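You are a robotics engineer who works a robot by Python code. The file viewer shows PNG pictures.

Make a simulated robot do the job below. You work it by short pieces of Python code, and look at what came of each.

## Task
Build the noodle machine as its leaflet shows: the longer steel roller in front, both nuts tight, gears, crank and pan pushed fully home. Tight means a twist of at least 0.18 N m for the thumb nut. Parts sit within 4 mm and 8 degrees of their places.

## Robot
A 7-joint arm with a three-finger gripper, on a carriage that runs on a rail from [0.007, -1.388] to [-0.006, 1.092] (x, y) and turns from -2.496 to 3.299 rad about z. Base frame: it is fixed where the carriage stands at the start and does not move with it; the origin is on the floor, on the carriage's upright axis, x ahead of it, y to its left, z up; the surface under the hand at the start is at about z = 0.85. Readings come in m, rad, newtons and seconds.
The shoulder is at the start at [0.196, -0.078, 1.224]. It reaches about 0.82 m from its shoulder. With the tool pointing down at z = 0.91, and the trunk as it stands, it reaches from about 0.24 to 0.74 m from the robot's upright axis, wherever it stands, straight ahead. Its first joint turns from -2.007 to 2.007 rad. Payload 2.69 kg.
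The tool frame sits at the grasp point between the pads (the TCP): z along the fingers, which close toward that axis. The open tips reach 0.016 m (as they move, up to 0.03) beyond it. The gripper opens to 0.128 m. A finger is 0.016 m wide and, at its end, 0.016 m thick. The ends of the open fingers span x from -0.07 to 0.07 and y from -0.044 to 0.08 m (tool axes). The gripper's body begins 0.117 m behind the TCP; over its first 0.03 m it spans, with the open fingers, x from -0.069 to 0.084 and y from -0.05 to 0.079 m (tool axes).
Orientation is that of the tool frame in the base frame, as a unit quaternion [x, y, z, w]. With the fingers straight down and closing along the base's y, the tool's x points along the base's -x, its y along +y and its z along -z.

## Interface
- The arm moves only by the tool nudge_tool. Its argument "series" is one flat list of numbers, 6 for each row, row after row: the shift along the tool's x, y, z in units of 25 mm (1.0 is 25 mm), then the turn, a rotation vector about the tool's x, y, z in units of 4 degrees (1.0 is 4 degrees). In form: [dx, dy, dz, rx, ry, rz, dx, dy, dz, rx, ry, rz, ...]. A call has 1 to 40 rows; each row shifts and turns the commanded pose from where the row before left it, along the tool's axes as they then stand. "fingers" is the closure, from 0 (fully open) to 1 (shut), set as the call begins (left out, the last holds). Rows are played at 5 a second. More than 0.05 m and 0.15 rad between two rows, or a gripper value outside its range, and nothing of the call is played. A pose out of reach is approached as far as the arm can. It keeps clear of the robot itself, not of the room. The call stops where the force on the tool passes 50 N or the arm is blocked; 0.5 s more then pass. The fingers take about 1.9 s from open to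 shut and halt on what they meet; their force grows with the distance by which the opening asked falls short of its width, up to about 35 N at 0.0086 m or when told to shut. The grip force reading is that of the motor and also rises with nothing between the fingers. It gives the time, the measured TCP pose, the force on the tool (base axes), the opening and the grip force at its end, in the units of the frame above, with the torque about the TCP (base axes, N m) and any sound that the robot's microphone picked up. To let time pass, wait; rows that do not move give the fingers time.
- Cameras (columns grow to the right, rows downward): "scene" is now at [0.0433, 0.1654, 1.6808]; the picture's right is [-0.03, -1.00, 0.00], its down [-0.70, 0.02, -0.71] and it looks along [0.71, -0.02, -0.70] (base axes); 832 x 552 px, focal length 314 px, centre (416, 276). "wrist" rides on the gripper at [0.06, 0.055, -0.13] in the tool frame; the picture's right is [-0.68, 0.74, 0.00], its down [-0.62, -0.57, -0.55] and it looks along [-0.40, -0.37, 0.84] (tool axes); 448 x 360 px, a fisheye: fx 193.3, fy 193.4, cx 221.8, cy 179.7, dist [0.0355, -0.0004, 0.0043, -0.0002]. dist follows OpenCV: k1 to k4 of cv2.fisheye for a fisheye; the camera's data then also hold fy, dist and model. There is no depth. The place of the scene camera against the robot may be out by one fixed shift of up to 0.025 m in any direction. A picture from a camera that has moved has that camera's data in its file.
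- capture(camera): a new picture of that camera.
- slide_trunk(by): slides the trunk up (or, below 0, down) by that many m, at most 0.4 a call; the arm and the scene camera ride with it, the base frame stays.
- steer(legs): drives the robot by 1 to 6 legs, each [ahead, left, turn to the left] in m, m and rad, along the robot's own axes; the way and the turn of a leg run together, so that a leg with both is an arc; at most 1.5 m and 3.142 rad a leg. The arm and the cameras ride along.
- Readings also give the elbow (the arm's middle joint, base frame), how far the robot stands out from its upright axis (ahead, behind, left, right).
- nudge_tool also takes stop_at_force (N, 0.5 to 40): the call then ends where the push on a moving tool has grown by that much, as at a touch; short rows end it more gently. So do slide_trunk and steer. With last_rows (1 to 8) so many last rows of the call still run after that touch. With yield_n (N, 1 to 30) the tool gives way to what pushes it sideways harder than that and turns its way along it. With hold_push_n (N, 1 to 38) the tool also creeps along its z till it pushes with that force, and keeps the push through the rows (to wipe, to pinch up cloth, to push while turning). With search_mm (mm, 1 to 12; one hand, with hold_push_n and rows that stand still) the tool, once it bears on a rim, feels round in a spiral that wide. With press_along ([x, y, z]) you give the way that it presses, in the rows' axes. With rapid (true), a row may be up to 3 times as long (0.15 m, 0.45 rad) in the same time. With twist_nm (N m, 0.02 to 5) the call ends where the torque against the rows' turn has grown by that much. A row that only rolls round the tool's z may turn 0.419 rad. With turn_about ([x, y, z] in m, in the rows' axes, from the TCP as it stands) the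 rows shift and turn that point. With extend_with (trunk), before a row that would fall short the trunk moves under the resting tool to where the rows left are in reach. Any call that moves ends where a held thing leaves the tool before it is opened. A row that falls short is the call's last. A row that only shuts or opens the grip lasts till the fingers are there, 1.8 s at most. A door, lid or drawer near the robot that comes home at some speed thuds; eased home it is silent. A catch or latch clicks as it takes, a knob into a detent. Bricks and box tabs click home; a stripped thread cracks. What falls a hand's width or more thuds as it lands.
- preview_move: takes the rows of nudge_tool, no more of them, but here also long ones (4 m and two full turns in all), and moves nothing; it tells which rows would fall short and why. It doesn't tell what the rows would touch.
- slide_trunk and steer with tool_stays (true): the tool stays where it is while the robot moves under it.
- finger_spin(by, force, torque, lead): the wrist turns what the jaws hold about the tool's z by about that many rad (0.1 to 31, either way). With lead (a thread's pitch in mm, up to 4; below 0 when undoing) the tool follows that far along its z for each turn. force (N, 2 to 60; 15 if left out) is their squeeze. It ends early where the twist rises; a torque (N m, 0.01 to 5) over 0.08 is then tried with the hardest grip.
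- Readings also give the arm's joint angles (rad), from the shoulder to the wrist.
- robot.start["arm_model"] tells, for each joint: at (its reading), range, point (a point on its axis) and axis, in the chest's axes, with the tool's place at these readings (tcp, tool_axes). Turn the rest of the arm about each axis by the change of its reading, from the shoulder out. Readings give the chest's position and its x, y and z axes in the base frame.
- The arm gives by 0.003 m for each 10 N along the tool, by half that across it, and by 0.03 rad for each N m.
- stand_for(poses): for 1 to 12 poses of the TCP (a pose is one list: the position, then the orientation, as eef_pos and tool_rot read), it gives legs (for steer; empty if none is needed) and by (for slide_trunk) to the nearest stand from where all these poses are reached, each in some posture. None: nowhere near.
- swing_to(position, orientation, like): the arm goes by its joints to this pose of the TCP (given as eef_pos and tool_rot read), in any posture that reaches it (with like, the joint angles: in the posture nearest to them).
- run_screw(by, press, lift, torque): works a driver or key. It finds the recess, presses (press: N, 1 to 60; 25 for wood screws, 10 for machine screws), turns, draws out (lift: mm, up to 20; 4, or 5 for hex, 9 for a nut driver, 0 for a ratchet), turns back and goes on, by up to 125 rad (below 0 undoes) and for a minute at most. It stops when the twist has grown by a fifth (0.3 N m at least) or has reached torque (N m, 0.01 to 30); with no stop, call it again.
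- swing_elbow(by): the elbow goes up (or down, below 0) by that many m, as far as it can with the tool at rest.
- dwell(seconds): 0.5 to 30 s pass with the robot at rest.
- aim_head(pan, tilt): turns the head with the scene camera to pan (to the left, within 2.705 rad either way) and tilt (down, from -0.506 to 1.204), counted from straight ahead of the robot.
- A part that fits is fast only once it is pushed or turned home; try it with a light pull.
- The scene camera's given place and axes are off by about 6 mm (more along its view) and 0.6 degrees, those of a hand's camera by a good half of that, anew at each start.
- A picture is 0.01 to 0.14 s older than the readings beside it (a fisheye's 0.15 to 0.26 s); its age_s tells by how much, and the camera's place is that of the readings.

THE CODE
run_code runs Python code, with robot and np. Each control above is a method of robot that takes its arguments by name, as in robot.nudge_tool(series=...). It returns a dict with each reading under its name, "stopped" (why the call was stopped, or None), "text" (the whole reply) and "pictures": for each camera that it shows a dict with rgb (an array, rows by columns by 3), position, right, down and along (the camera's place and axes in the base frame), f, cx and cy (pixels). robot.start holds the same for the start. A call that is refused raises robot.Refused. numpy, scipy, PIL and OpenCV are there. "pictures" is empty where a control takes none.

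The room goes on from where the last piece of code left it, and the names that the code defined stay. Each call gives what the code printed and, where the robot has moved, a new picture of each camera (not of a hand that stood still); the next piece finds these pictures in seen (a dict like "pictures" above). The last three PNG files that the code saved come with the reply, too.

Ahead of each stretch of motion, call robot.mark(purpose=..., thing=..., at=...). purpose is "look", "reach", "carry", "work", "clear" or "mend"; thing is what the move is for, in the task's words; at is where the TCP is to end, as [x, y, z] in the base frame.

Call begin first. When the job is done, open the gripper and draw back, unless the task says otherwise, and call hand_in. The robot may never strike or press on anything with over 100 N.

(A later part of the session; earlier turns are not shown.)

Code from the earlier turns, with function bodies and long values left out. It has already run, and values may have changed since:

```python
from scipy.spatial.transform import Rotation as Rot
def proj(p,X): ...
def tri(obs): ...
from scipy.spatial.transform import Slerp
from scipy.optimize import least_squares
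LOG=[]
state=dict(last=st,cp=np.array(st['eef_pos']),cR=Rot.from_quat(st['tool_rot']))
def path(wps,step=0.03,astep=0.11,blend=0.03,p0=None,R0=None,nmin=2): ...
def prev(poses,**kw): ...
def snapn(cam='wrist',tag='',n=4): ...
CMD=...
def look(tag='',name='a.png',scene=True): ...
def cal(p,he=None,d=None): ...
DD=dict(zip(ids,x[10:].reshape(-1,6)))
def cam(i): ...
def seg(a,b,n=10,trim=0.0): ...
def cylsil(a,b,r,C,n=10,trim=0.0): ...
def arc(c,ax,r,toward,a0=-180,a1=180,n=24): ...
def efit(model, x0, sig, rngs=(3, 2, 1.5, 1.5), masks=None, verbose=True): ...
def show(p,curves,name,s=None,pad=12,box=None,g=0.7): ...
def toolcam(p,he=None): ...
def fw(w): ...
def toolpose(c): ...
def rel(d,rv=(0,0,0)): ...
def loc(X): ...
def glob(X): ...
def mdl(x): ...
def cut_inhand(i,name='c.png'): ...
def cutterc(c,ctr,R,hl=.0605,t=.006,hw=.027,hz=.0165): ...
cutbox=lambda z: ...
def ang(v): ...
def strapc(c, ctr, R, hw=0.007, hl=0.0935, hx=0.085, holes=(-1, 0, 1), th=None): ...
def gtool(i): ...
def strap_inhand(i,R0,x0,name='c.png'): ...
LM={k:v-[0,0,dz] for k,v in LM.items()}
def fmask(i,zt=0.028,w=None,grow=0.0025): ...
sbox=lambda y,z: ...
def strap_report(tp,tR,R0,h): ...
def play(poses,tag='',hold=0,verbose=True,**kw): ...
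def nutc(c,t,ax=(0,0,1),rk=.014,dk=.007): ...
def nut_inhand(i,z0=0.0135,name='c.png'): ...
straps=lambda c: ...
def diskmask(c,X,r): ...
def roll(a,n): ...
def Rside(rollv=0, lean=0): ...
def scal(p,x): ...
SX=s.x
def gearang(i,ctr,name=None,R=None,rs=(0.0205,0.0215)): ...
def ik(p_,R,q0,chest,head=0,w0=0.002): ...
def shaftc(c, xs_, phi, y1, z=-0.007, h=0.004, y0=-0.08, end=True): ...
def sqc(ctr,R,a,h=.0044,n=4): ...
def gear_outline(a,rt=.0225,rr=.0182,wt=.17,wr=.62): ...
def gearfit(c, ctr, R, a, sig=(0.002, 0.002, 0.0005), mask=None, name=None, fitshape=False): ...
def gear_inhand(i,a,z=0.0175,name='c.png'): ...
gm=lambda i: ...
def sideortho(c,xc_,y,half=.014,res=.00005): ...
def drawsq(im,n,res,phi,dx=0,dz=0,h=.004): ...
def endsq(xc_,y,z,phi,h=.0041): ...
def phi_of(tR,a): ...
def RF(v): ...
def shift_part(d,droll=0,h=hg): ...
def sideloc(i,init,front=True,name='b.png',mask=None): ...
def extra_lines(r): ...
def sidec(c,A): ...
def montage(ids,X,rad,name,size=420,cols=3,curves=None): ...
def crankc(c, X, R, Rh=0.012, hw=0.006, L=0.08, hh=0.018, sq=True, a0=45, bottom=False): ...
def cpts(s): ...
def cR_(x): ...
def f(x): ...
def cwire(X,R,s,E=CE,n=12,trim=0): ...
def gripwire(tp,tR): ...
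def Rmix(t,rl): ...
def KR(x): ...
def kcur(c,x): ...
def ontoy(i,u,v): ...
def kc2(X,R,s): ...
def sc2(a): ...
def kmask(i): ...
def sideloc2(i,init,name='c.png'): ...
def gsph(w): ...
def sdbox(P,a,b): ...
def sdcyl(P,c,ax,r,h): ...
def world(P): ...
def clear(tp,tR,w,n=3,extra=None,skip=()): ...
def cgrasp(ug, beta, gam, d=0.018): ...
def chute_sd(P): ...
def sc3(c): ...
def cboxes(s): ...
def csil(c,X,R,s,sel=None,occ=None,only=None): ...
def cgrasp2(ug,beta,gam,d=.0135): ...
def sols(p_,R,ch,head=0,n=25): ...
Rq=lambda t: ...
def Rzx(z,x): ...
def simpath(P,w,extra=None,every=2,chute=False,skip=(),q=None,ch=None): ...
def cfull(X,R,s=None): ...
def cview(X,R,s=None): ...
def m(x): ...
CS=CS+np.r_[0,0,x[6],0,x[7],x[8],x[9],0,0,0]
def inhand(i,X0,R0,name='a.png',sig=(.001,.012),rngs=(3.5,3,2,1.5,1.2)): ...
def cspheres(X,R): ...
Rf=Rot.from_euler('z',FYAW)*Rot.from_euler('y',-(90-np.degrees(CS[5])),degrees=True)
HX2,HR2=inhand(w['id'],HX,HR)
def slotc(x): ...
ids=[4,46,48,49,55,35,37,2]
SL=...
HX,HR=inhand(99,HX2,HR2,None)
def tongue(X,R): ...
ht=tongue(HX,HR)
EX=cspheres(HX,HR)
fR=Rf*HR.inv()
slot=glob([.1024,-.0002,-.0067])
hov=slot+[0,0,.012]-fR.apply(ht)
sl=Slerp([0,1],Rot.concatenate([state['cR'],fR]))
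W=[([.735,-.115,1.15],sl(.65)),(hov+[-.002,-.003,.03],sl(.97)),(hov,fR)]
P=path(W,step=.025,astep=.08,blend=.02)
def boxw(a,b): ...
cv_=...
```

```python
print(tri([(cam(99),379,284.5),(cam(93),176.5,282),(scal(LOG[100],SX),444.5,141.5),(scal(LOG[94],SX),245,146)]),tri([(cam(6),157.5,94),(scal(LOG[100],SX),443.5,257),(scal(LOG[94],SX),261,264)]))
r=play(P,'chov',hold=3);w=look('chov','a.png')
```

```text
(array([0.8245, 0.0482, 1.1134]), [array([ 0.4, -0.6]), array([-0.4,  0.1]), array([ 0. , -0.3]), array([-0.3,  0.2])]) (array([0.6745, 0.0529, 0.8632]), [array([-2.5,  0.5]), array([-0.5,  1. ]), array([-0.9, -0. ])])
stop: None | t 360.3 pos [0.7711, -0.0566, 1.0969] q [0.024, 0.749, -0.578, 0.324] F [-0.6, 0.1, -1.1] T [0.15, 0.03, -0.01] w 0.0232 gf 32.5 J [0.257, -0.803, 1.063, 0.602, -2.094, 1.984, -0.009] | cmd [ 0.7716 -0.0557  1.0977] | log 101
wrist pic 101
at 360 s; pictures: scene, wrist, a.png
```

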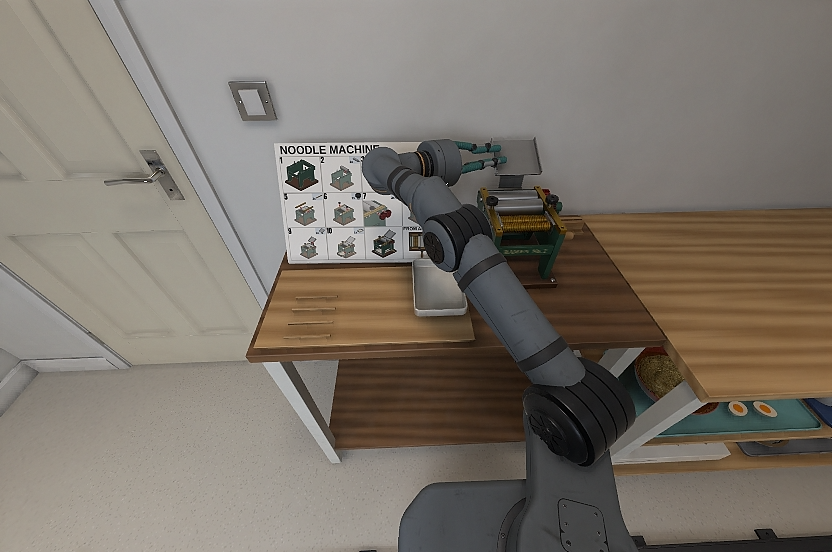

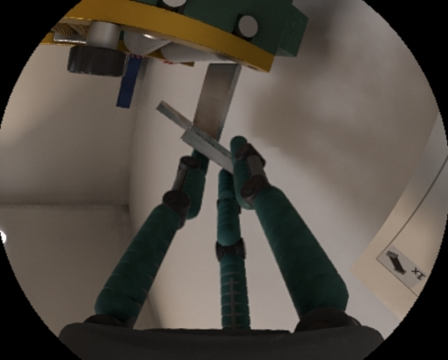

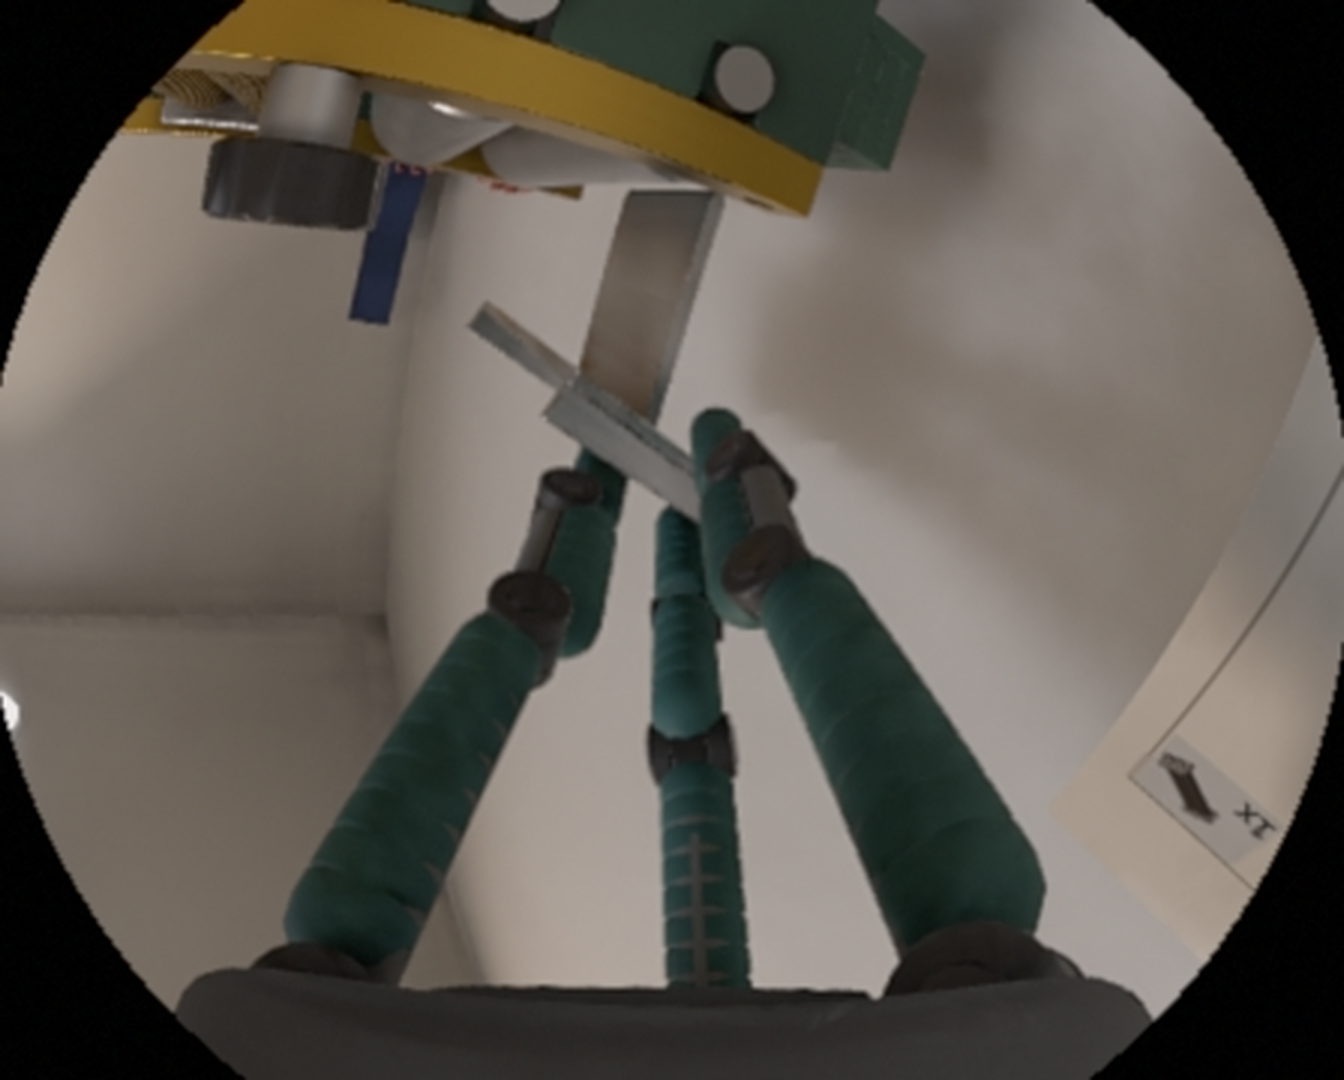

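```python
def leftc(c,a):
    C=loc(c['position']);xs,ys,rn=a
    o=[seg((-.01,ys,0),(.092,ys,0),26),seg((-.012,ys,.012),(.092,ys,.012),26),seg((xs,ys,.001),(xs,ys,.011),6),seg((.1111,.0766,-.009),(.1111,.0766,-.037),12),seg((.095,.0766,-.039),(.11,.0766,-.039),6),seg((.0936,.0766,-.0405),(.0936,.0766,-.046),3),
       seg((.1111,.062,-.0067),(.1111,.075,-.0067),5),seg((xs,-.0617,.006),(xs,-.0617,.0115),3),seg((.078,-.0777,.012),(.093,-.0777,.012),5),seg((-.075,-.0777,.012),(-.035,-.0777,.012),8)]
    o+=cylsil([0,.0697,.014],[0,.0697,.023],rn,C,6)
    return [glob(k) for k in o]
def leftloc(i,init=np.zeros(6),name='a.png'):
    def m(x): c=cal(i,None,init+x[:6]);return [(c,leftc(c,x[6:]))]
    x=efit(m,np.r_[np.zeros(6),.0937,.0774,.008],[.0015]*3+[.003]*3+[.0005,.0005,.001],rngs=(4,3,2,1.5,1.2));DD[i]=init+x[:6];show(*m(x)[0],name,g=.6)
    tp,tR=gtool(i);print('true-cmd',tp-CMD[i][0],(tR*CMD[i][1].inv()).as_rotvec());return tp,tR
tp,tR=gtool(101);print('raw tongue',loc(tp+tR.apply(ht)))
tp,tR=leftloc(101)
HX,HR=inhand(101,HX,HR,'b.png');ht=tongue(HX,HR)
print('tongue',loc(tp+tR.apply(ht)),'rot err',np.degrees((tR*HR*Rf.inv()).as_rotvec()))
s=snapn('scene','chov',n=6);c=scal(s,SX)
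show(c,cfull(tp+tR.apply(HX),tR*HR)[-12:]+[glob(o) for sg in(1,-1) for o in [seg((-.094,sg*.0617,.012),(.094,sg*.0617,.012)),seg((-.094,sg*.0777,.012),(.094,sg*.0777,.012))]],'c.png',s=12,box=(470,130,570,225))
```

```text
raw tongue [0.1001 0.001  0.0032]
fit [0.00034, -0.00283, -0.00078, -0.00265, -0.00317, -0.0011, 0.09287, 0.07687, 0.00761] sd [0.00027, 0.00025, 0.00027, 0.00272, 0.00162, 0.00218, 0.00027, 0.00035, 7e-05] med px 0.13 n 65
true-cmd [-0.0021 -0.0016 -0.0024] [-0.003  -0.0007 -0.0008]
fit [0.00056, -0.00055, 0.00018, -0.0047, -0.00594, 0.003] sd [0.00019, 0.00015, 0.00039, 0.00176, 0.00288, 0.00224] med px 0.14 n 95
tongue [ 0.1003 -0.0023  0.0032] rot err [-0.0195 -0.2128  0.3617]
at 360 s; pictures: a.png, b.png, c.png
```

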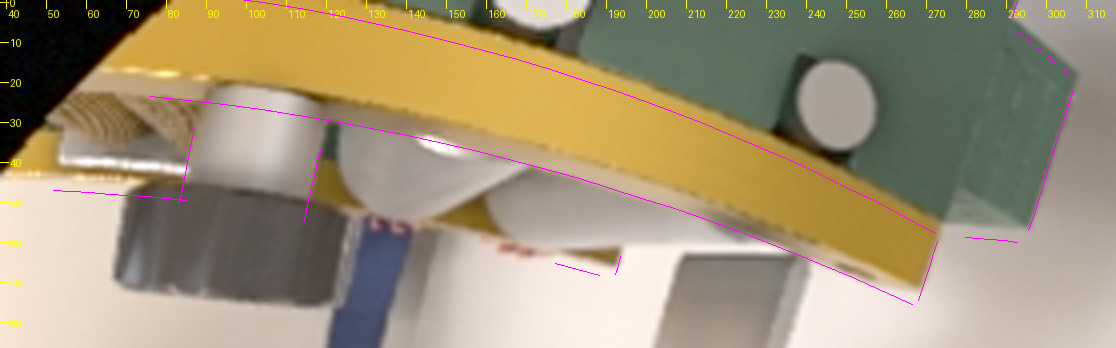

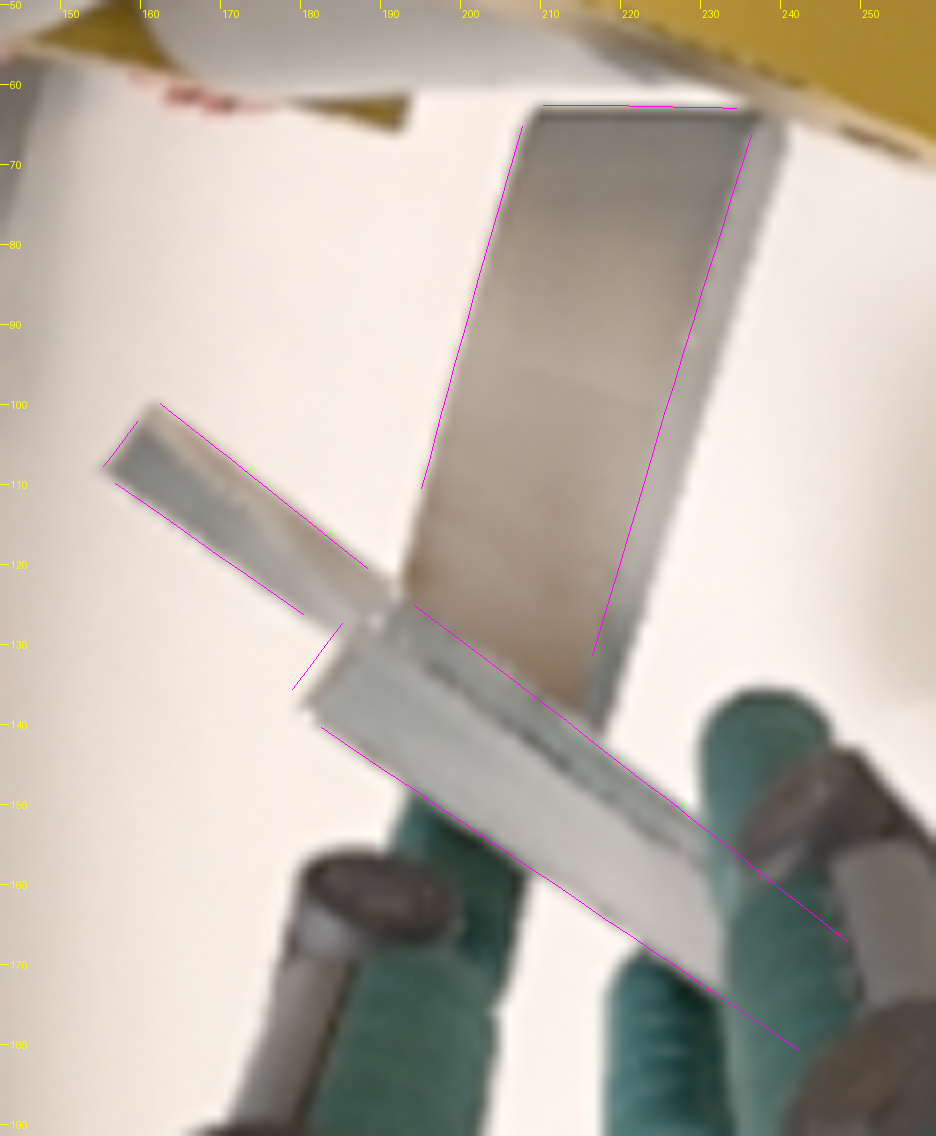

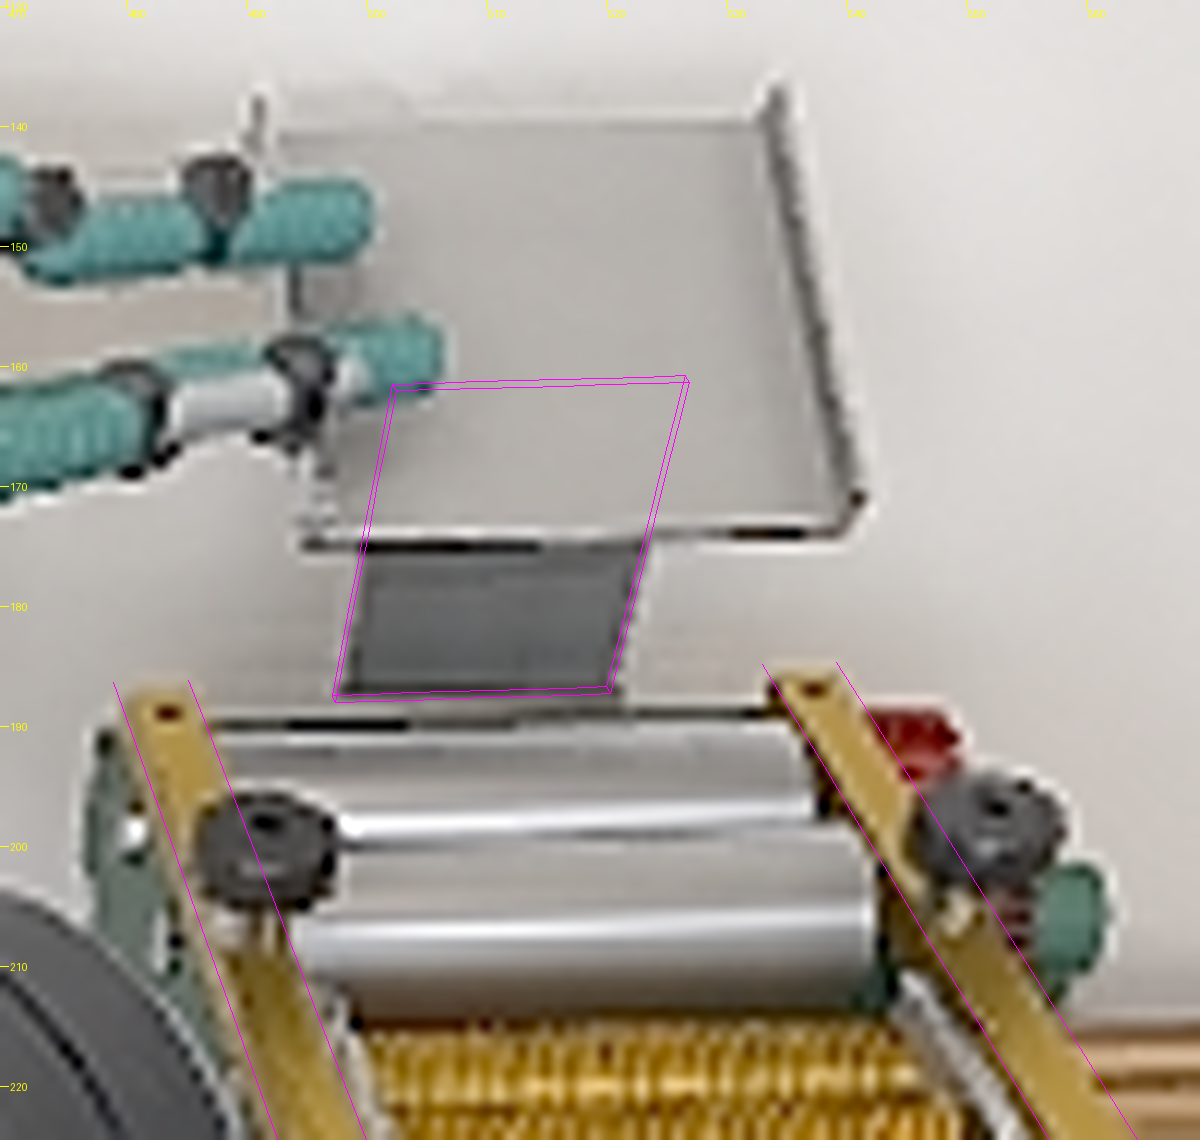

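```python
PT=[((.094,.0777,.012),268.7,71.8),((.094,.0777,0),274.3,55),((.1111,.0766,-.0067),295.5,56.5),((.1111,.0766,-.039),307.8,18),((.0936,.0766,-.039),292.2,4.6),((.094,-.0617,.012),192.7,65.7),((.0668,.0775,-.007),247.8,25.8),((0,.0697,.018),103.5,33)]
c0=cal(101)
for X,u,v in PT: print(np.round(proj(c0,glob(X))-[u,v],1))
def f(x): return np.r_[np.concatenate([proj(cal(101,None,x),glob(X))-[u,v] for X,u,v in PT[:-1]])/.5,x/([.002]*3+[.005]*3)]
s=least_squares(f,np.zeros(6),x_scale=1e-3);print(s.x,np.round(s.fun*.5,1))
show(c0,leftc(c0,[.0937,.0774,.008]),'b.png',g=.6)
tp,tR=leftloc(101,s.x);print(DD[101]);print('tongue',loc(tp+tR.apply(ht)),'rot err',np.degrees((tR*HR*Rf.inv()).as_rotvec()))
```

```text
[-1.6  4.3]
[-1.5  3.8]
[-3.7  3.3]
[-3.3  2. ]
[-4.2  1.9]
[-0.2  3. ]
[-6.4  4.3]
[-0.9  8.8]
[-0.0022 -0.0005  0.0035 -0.0065  0.0102  0.0091] [ 1.6  0.3  1.8  0.1 -1.   0.3 -0.4 -0.1 -0.6 -0.5  0.8 -0.1 -1.9 -0.  -0.5 -0.1  0.9 -0.6  1.   0.9]
fit [0.00081, -0.00136, -0.00211, -0.00415, -0.00681, -0.00234, 0.09345, 0.07613, 0.00853] sd [0.00027, 0.00022, 0.00016, 0.00112, 0.00101, 0.00209, 0.00023, 0.00028, 0.0001] med px 0.24 n 98
true-cmd [-0.0025  0.0005  0.0002] [-0.011   0.0059  0.007 ]
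[-0.0014 -0.0019  0.0014 -0.0106  0.0034  0.0067]
tongue [ 0.0998 -0.0009  0.0061] rot err [-0.4749  0.1659  0.8089]
at 360 s; pictures: b.png, a.png
```

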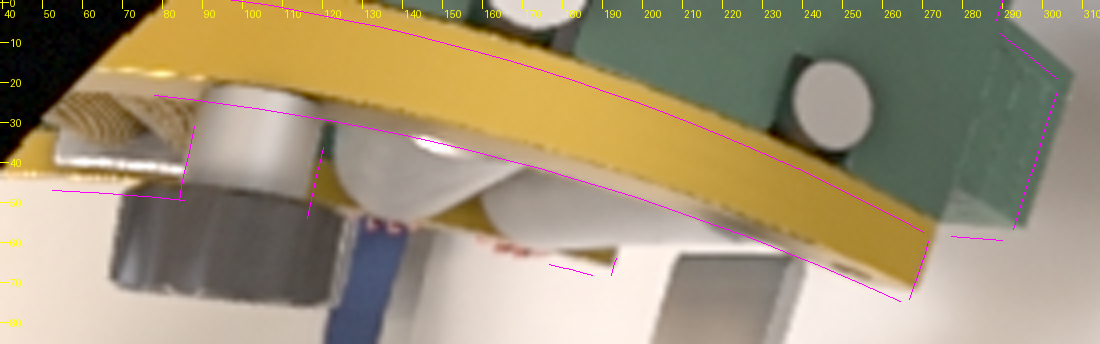

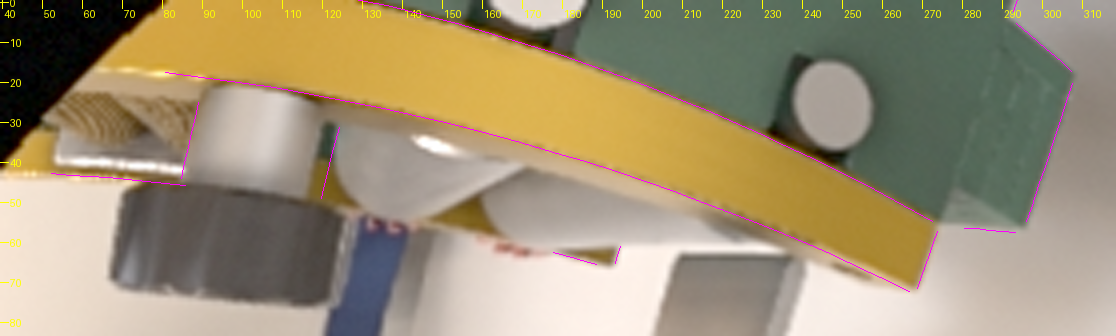

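```python
def leftc(c,a):
    C=loc(c['position']);xs,ys,zs,yi,yj=a
    o=[seg((.015,ys,0),(.092,ys,0),22),seg((-.012,ys,zs),(.092,ys,zs),26),seg((.068,yi,zs),(.092,yi,zs),8),seg((xs,ys,.001),(xs,ys,.011),8),seg((.1111,.0766,-.009),(.1111,.0766,-.037),16),seg((.095,.0766,-.039),(.11,.0766,-.039),6),
       seg((.1111,.062,-.0067),(.1111,.075,-.0067),8),seg((xs,-.0625,.006),(xs,-.0625,.0105),4),seg((.084,-.077,zs),(.093,-.077,zs),5),seg((-.085,-.077,zs),(-.05,-.077,zs),8),
       seg((.0601,.0766,-.002),(.0601,.0766,-.012),6),arc((.0666,yj,-.007),(0,1,0),.006,(1,0,0),n=20)]
    o+=cylsil([0,.0697,.014],[0,.0697,.023],.0074,C,6)+[q for q in cylsil([.0666,-.03,-.007],[.0666,.025,-.007],.02,C,8) if q[0,2]>0]
    return [glob(k) for k in o]
S101=LOG[-1];print(S101['id'],S101['cam'])
def scenec(X,R):
    al=CS[5];d=np.array([-np.cos(al),0,-np.sin(al)]);n=np.array([np.sin(al),0,-np.cos(al)]);o=np.array([CS[4],0,-CS[3]]);v=np.array([0,.03,0])
    ch=[seg(o+v+.003*n+.043*d,o+v+.003*n+.067*d,10),seg(o-v+.043*d,o-v+.067*d,10)]
    fr=[seg((.045,.0772,.012),(.09,.0772,.012),8),seg((.055,-.0622,.012),(.09,-.0622,.012),8),seg((-.09,.0772,.012),(.0,.0772,.012),10)]
    return [X+R.apply(k) for k in ch]
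def m(x): c=cal(101,None,x[:6]);return [(c,leftc(c,x[6:]))]
x0=np.r_[-.001,-.0005,.002,-.004,.003,.003,.0937,.0772,.012,.0622,.0775]
x=efit(m,x0,[.0015]*3+[.004]*3+[.0005,.0005,.0003,.0005,.001],rngs=(3,2.5,2,1.5,1.2));DD[101]=x[:6];show(*m(x)[0],'a.png',g=.6,s=6)
tp,tR=gtool(101);print('true-cmd',tp-state['cp'],'tongue',loc(tp+tR.apply(ht)),'rot err',np.degrees((tR*HR*Rf.inv()).as_rotvec()))
# scene: centres of the dark pin holes and of the tongue
im=np.asarray(S101['rgb']).mean(2);c=scal(S101,SX)
for sg,(u,v) in((1,(483.3,188.8)),(-1,(537.4,186.9))):
    a=im[int(round(v))-1:int(round(v))+2,int(round(u))-2:int(round(u))+3];wgt=np.clip(np.percentile(a,70)-a,0,None);uu=(wgt.sum(0)*np.arange(-2,3)).sum()/wgt.sum()+round(u);print('pin',uu,proj(c,glob([.087,sg*.0697,.012])))
for v in(177,179,181,183,185):
    row=im[v];g=np.abs(np.diff(row));e=[]
    for lo,hi in((495,503),(517,526)):
        k=lo+g[lo:hi].argmax();ww=g[k-1:k+2];e.append(k+.5+(ww*[-1,0,1]).sum()/ww.sum())
    L=[proj(c,k) for k in scenec(tp+tR.apply(HX),tR*HR)];mod=[np.interp(v,l[:,1],l[:,0]) for l in L];print(v,np.round(e,2),np.round(mod,2),round(np.mean(e)-np.mean(mod),2))
print(LM if len(str(LM))<1500 else list(LM))
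```

```text
103 scene
fit [-0.00029, -0.00239, 0.00109, -0.00951, 0.00105, 0.0027, 0.09347, 0.07625, 0.01154, 0.06224, 0.08043] sd [0.00022, 0.00019, 0.00015, 0.00099, 0.00094, 0.00186, 0.0002, 0.00025, 7e-05, 0.00041, 0.00018] med px 0.16 n 154
true-cmd [-0.002  -0.0004 -0.0001] tongue [ 0.1002 -0.0017  0.0059] rot err [-0.4115  0.0306  0.5793]
pin 483.1978249165399 [482.622  187.6575]
pin 537.0035771880989 [536.996 186.195]
177 [499.54 523.29] [498.91 522.67] 0.63
179 [499.49 522.44] [498.54 522.18] 0.6
181 [499.3  522.48] [498.16 521.7 ] 0.96
183 [498.4  521.52] [497.79 521.21] 0.46
185 [498.68 521.49] [497.42 520.72] 1.01
['scrFR', 'scrFL', 'pinFR', 'pinFL', 'gear1', 'gear2', 'crank', 'sAm', 'sAf', 'sAb', 'sBm', 'sBf', 'sBb', 'nut1', 'cFRo', 'cFLo', 'cFLi', 'cBR', 'cBL', 's1Ro', 's1Ri', 's1Li', 's1Lo', 's2Ro', 's2Lo', 's2Li', 's3Lo', 's3Li', 's4Lo', 's4Li', 's4Ro', 's4Ri', 'slotL', 'slotR', 'pinBL', 'pinBR', 'studL', 'studR']
at 360 s; pictures: a.png
```

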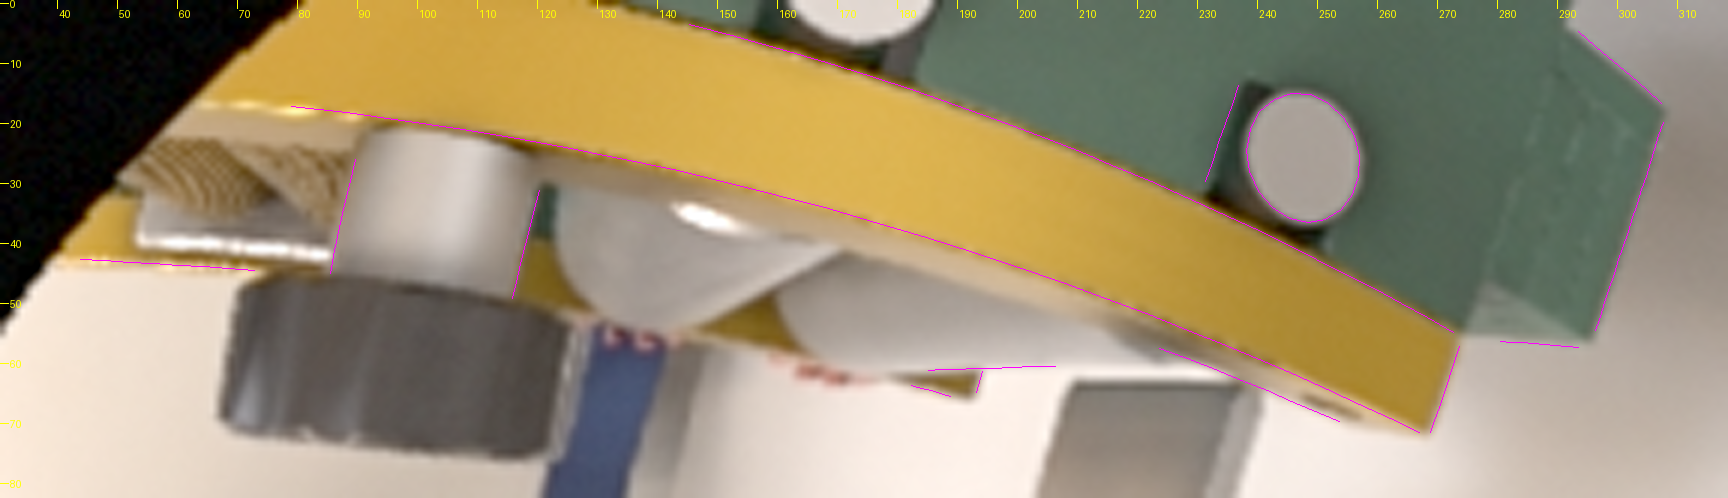

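```python
R1=Rot.from_rotvec(np.radians([.25,0,-.45]))*state['cR'];p1=state['cp']+state['cR'].apply(ht)-R1.apply(ht)+RF([.0022,.002,0])
dz=np.cumsum([1.5,2.5,3,2.5,1.5,1.2,1.2,1.2,1.2,1.5,1.5,2,3,3,3,3,3,2,1.5,1.5,1.5,1.5,1.5,1.5,1.5])/1000;print(dz[-1])
P=[(p1-[0,0,d],R1) for d in dz];print(clear(P[-1][0]+[-.002,0,0],R1,.023))
r=play(P,'cins',stop_at_force=4);print(r['text'])
```

```text
0.048299999999999996
[('strapL', 5.6, 'f'), ('leaflet', 14.7, 'b'), ('plateL', 17.4, 'f')]
stop: stopped in row 19: the force on the tool changed by as much as was asked; the commanded pose now lies on the row's line, as far along as the tool got | t 364.6 pos [0.7738, -0.0541, 1.0619] q [0.028, 0.751, -0.578, 0.318] F [-3.5, 0.7, -1.1] T [0.12, 0.17, -0.11] w 0.0232 gf 32.9 J [0.269, -0.817, 1.141, 0.574, -2.089, 1.995, 0.035] | cmd [ 0.7743 -0.054   1.0619] | log 104
time: 364.6
eef_pos: [0.7738, -0.0541, 1.0619]
tool_rot: [0.028, 0.751, -0.578, 0.318]
ft_force: [-3.5, 0.7, -1.1]
torque: [0.12, 0.17, -0.11]
gripper_width: 0.0232
finger_force: 32.9
joint angles: [0.269, -0.817, 1.141, 0.574, -2.089, 1.995, 0.035]
elbow: [0.4482, 0.071, 1.0948]
joints allow a turn about the tool's z of: [3.142, -3.316]
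trunk travel left (down, up): [-0.626, 0.364]
robot x, y, heading: [-0.0034, -0.0249, -0.004]
stands out: [0.806, 0.219, 1.331, 1.571]
chest position: [-0.0008, -0.0276, 1.0085]
chest axes: [[1.0, -0.0039, 0.0001], [0.0039, 1.0, -0.0001], [-0.0001, 0.0001, 1.0]]
head pan, tilt: [-0.031, 0.782]
stopped in row 19: the force on the tool changed by as much as was asked; the commanded pose now lies on the row's line, as far along as the tool got
at 365 s; pictures: scene, wrist
```

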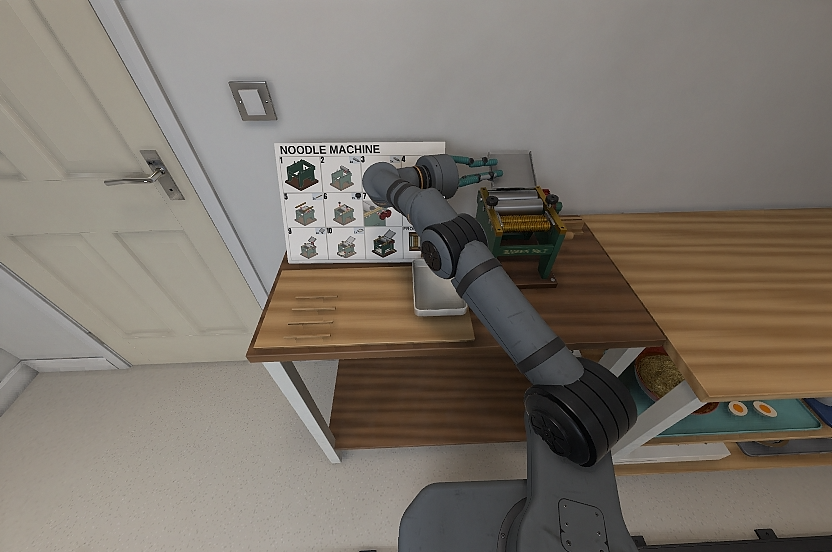

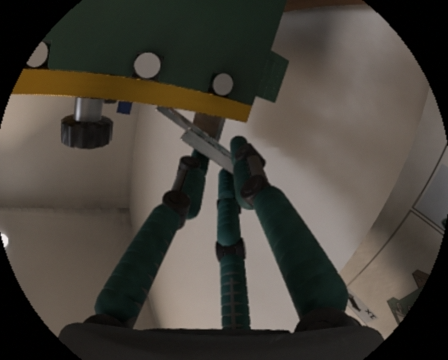

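```python
w=look('cin1',None);i=w['id']
def leftc2(c):
    C=loc(c['position']);xs,ys,zs=.09347,.0763,.0116
    o=[seg((-.02,ys,0),(.092,ys,0),26),seg((-.02,ys,zs),(.092,ys,zs),26),seg((xs,ys,.001),(xs,ys,.011),8),seg((.1111,.0766,-.009),(.1111,.0766,-.037),16),seg((.095,.0766,-.039),(.11,.0766,-.039),6),seg((.0936,.0766,-.045),(.0936,.0766,-.07),10),
       arc((.0666,.0804,-.007),(0,1,0),.006,(1,0,0),n=20)]
    o+=cylsil([0,.0697,.014],[0,.0697,.021],.0074,C,6)
    return [glob(k) for k in o]
def leftloc2(i,init):
    def m(x): c=cal(i,None,x);return [(c,leftc2(c))]
    DD[i]=efit(m,init,[.0012]*3+[.003]*3,rngs=(4,3,2,1.5,1.2));show(*m(DD[i])[0],'a.png',g=.6,s=5,pad=40);tp,tR=gtool(i)
    print('true-cmd',tp-state['cp'],'tongue',loc(tp+tR.apply(ht)),'lip',loc(tp+tR.apply(HX)),'rot err',np.degrees((tR*HR*Rf.inv()).as_rotvec()));return tp,tR
tp,tR=leftloc2(i,DD[101]);print(clear(tp,tR,.023));show(toolcam(i),cview(HX,HR),'b.png');print([robot.capture(camera='wrist').get('ft_force') for k in range(4)])
```

```text
wrist pic 104
fit [-0.00052, -0.00083, 0.00077, -0.00514, -0.00409, 0.00076] sd [0.00023, 0.00015, 0.00022, 0.0021, 0.00071, 0.00196] med px 0.17 n 120
true-cmd [-0.0034  0.0009  0.0002] tongue [ 0.1008  0.002  -0.0302] lip [0.0624 0.0021 0.0252] rot err [ 0.0979 -0.0274 -0.2412]
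[('strapL', 17.1, 'f'), ('leaflet', 21.6, 'b'), ('rollers', 28.8, 'f')]
[None, None, None, None]
at 365 s; pictures: a.png, b.png
```

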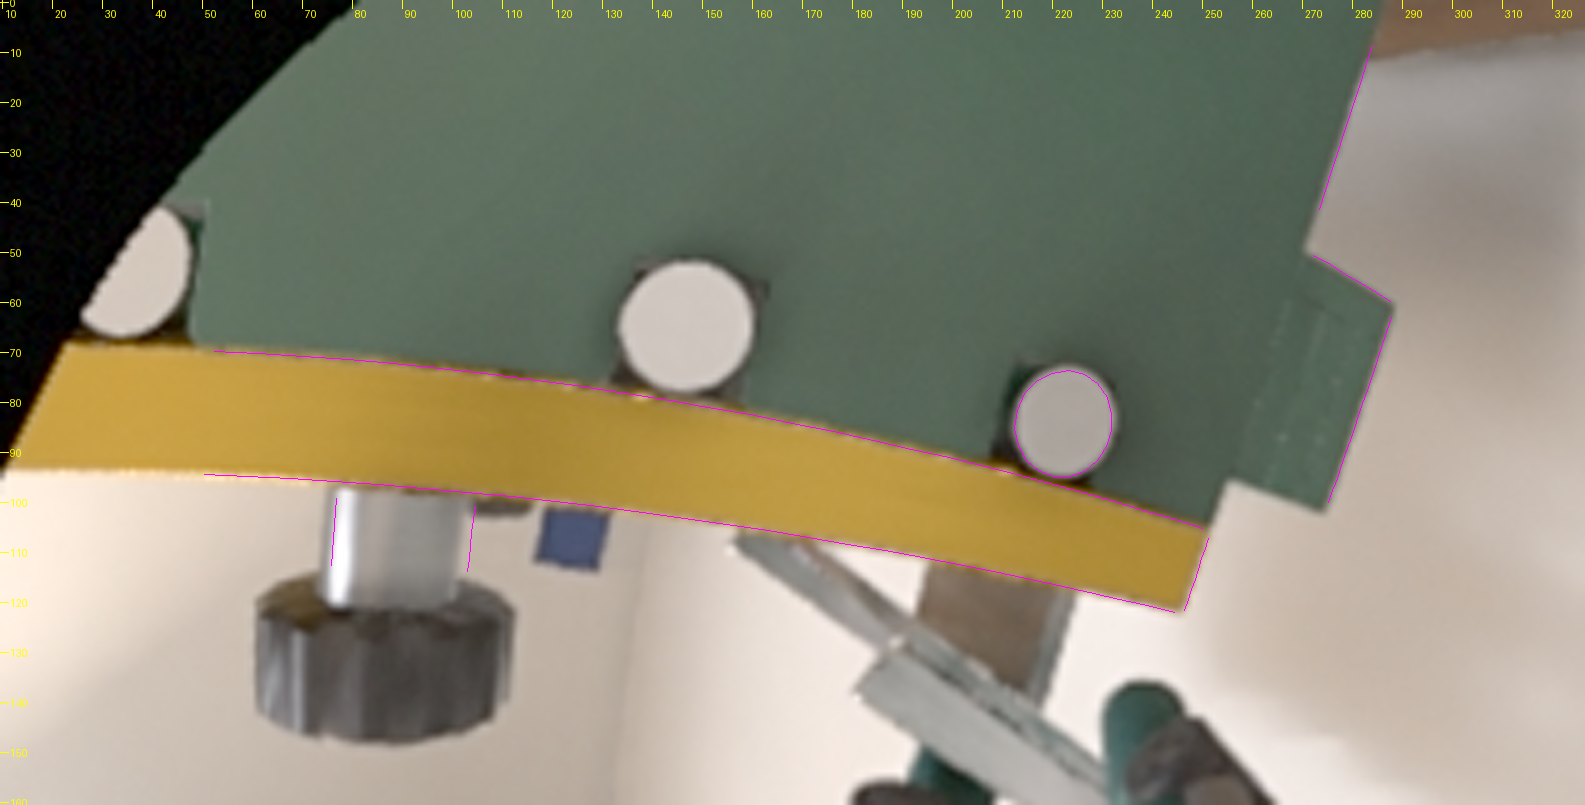

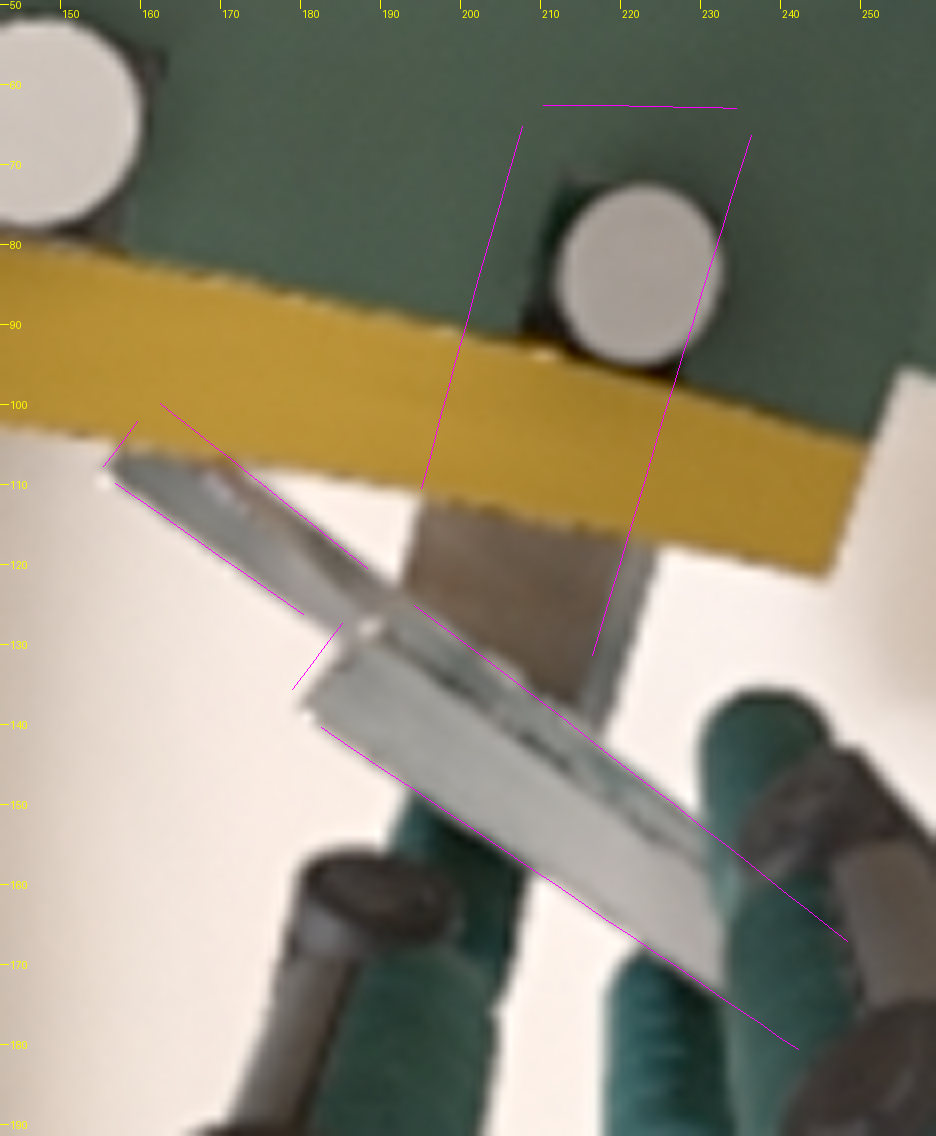

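```python
P=[rel([-.0011,-.0002,-d]) for d in np.arange(1,10)*.0012]
r=play(P,'cins2',stop_at_force=5);print(r['text'])
w=look('cin2',None);tp,tR=leftloc2(w['id'],DD[104]);show(toolcam(w['id']),cview(HX,HR),'b.png')
```

```text
stop: stopped in row 6: the force on the tool changed by as much as was asked; the commanded pose now lies on the row's line, as far along as the tool got | t 366.2 pos [0.7715, -0.0537, 1.0597] q [0.028, 0.748, -0.58, 0.323] F [-0.1, 0.0, 0.4] T [0.06, 0.01, -0.03] w 0.0232 gf 32.4 J [0.293, -0.846, 1.145, 0.588, -2.1, 1.997, 0.058] | cmd [ 0.7732 -0.0542  1.0597] | log 106
time: 366.2
eef_pos: [0.7715, -0.0537, 1.0597]
tool_rot: [0.028, 0.748, -0.58, 0.323]
ft_force: [-0.1, 0.0, 0.4]
torque: [0.06, 0.01, -0.03]
gripper_width: 0.0232
finger_force: 32.4
joint angles: [0.293, -0.846, 1.145, 0.588, -2.1, 1.997, 0.058]
elbow: [0.4455, 0.0708, 1.0955]
joints allow a turn about the tool's z of: [3.142, -3.491]
trunk travel left (down, up): [-0.626, 0.364]
robot x, y, heading: [-0.0034, -0.0249, -0.004]
stands out: [0.804, 0.219, 1.331, 1.571]
chest position: [-0.0008, -0.0277, 1.0084]
chest axes: [[1.0, -0.0039, 0.0001], [0.0039, 1.0, 0.0], [-0.0001, 0.0, 1.0]]
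head pan, tilt: [-0.031, 0.782]
stopped in row 6: the force on the tool changed by as much as was asked; the commanded pose now lies on the row's line, as far along as the tool got
wrist pic 106
fit [0.00017, -0.00078, 0.00124, -0.00388, 0.00023, -0.00202] sd [0.00023, 0.00015, 0.00022, 0.00208, 0.00076, 0.00196] med px 0.17 n 116
true-cmd [-0.0031  0.0011  0.0003] tongue [ 0.1005  0.0016 -0.0321] lip [0.0619 0.0018 0.0231] rot err [-0.1333 -0.3036 -0.1543]
at 366 s; pictures: scene, wrist, a.png, b.png
```

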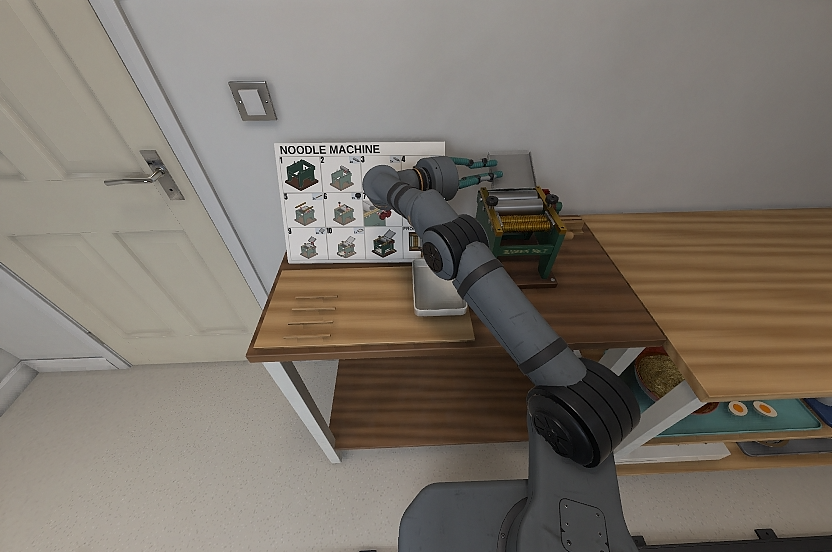

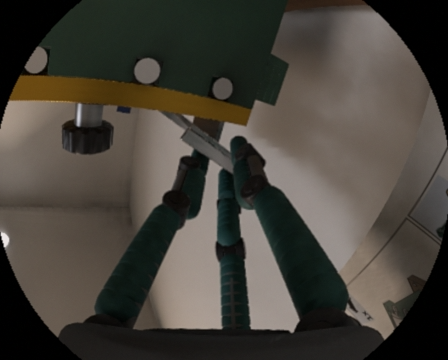

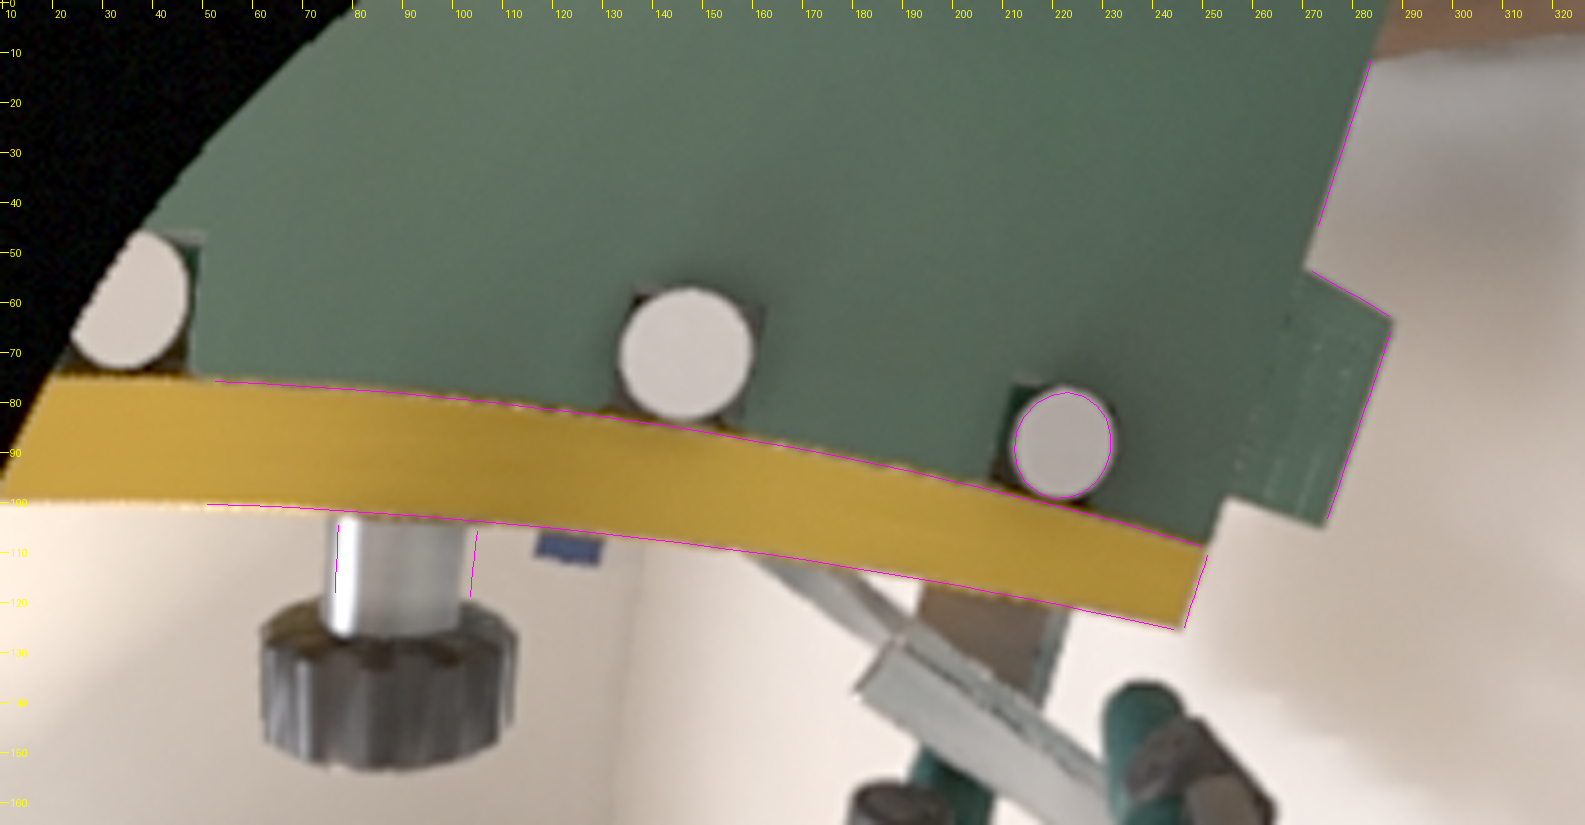

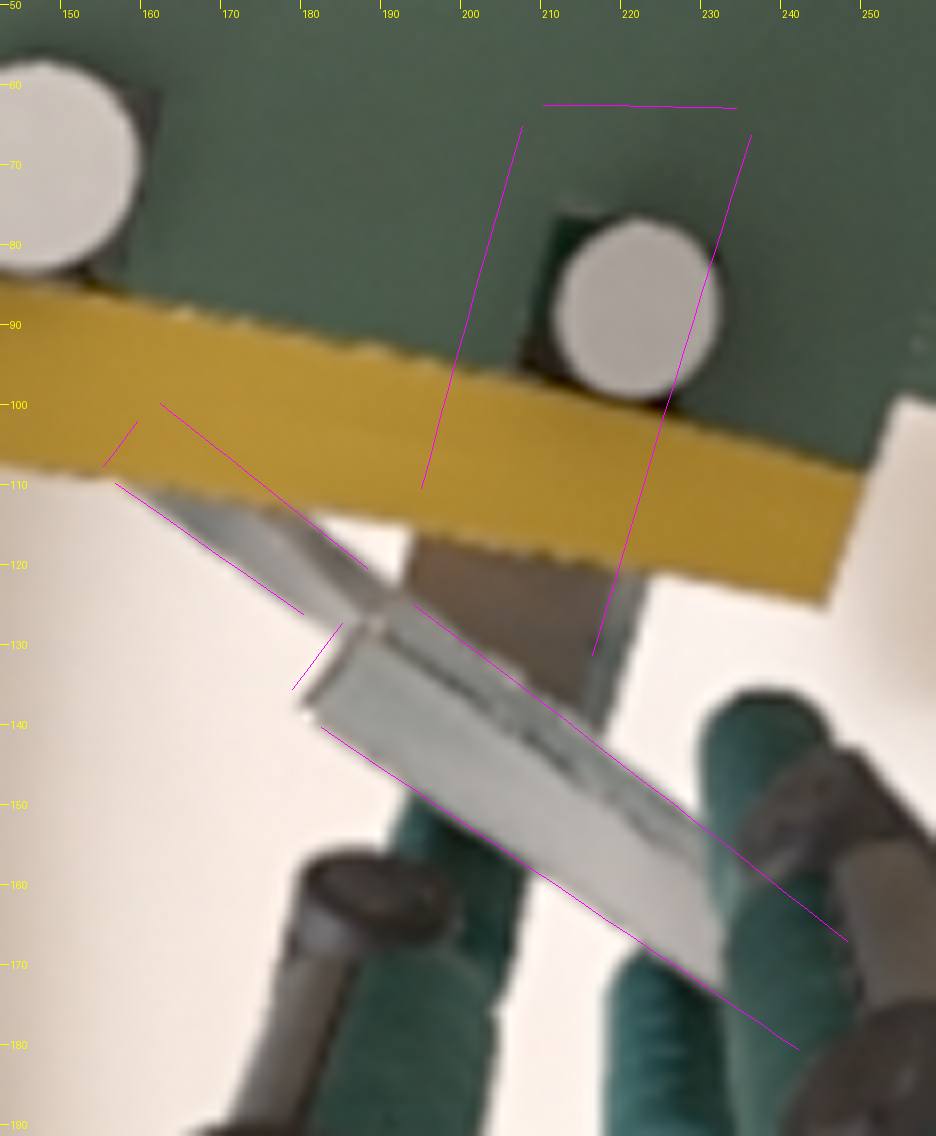

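```python
robot.mark(purpose='clear',thing='chute',at=(state['cp']-state['cR'].apply([0,0,.05])).tolist())
r=play([],'crel',hold=3,fingers=fw(0.038));w=look('crel',None)
show(toolcam(w['id']),cview(HX,HR),'c.png',box=(130,80,290,200),s=7)
montage([2,4,6,29,35,38,44,51,57,73,83,100],[.56,.078,.875],0.12,'a.png',size=420,cols=4)
montage([1,2,4,50,57,59,73,84,86,68,83,94],glob([-.0,0,-.12]),0.13,'b.png',size=420,cols=4)
```

```text
stop: None | t 367.4 pos [0.7714, -0.0538, 1.0596] q [0.029, 0.75, -0.576, 0.323] F [-0.8, -0.7, 0.2] T [0.0, 0.05, 0.01] w 0.038 gf 0.1 J [0.293, -0.846, 1.141, 0.586, -2.091, 1.993, 0.058] | cmd [ 0.7732 -0.0542  1.0597] | log 108
wrist pic 108
at 367 s; pictures: scene, wrist, c.png, a.png, b.png
```

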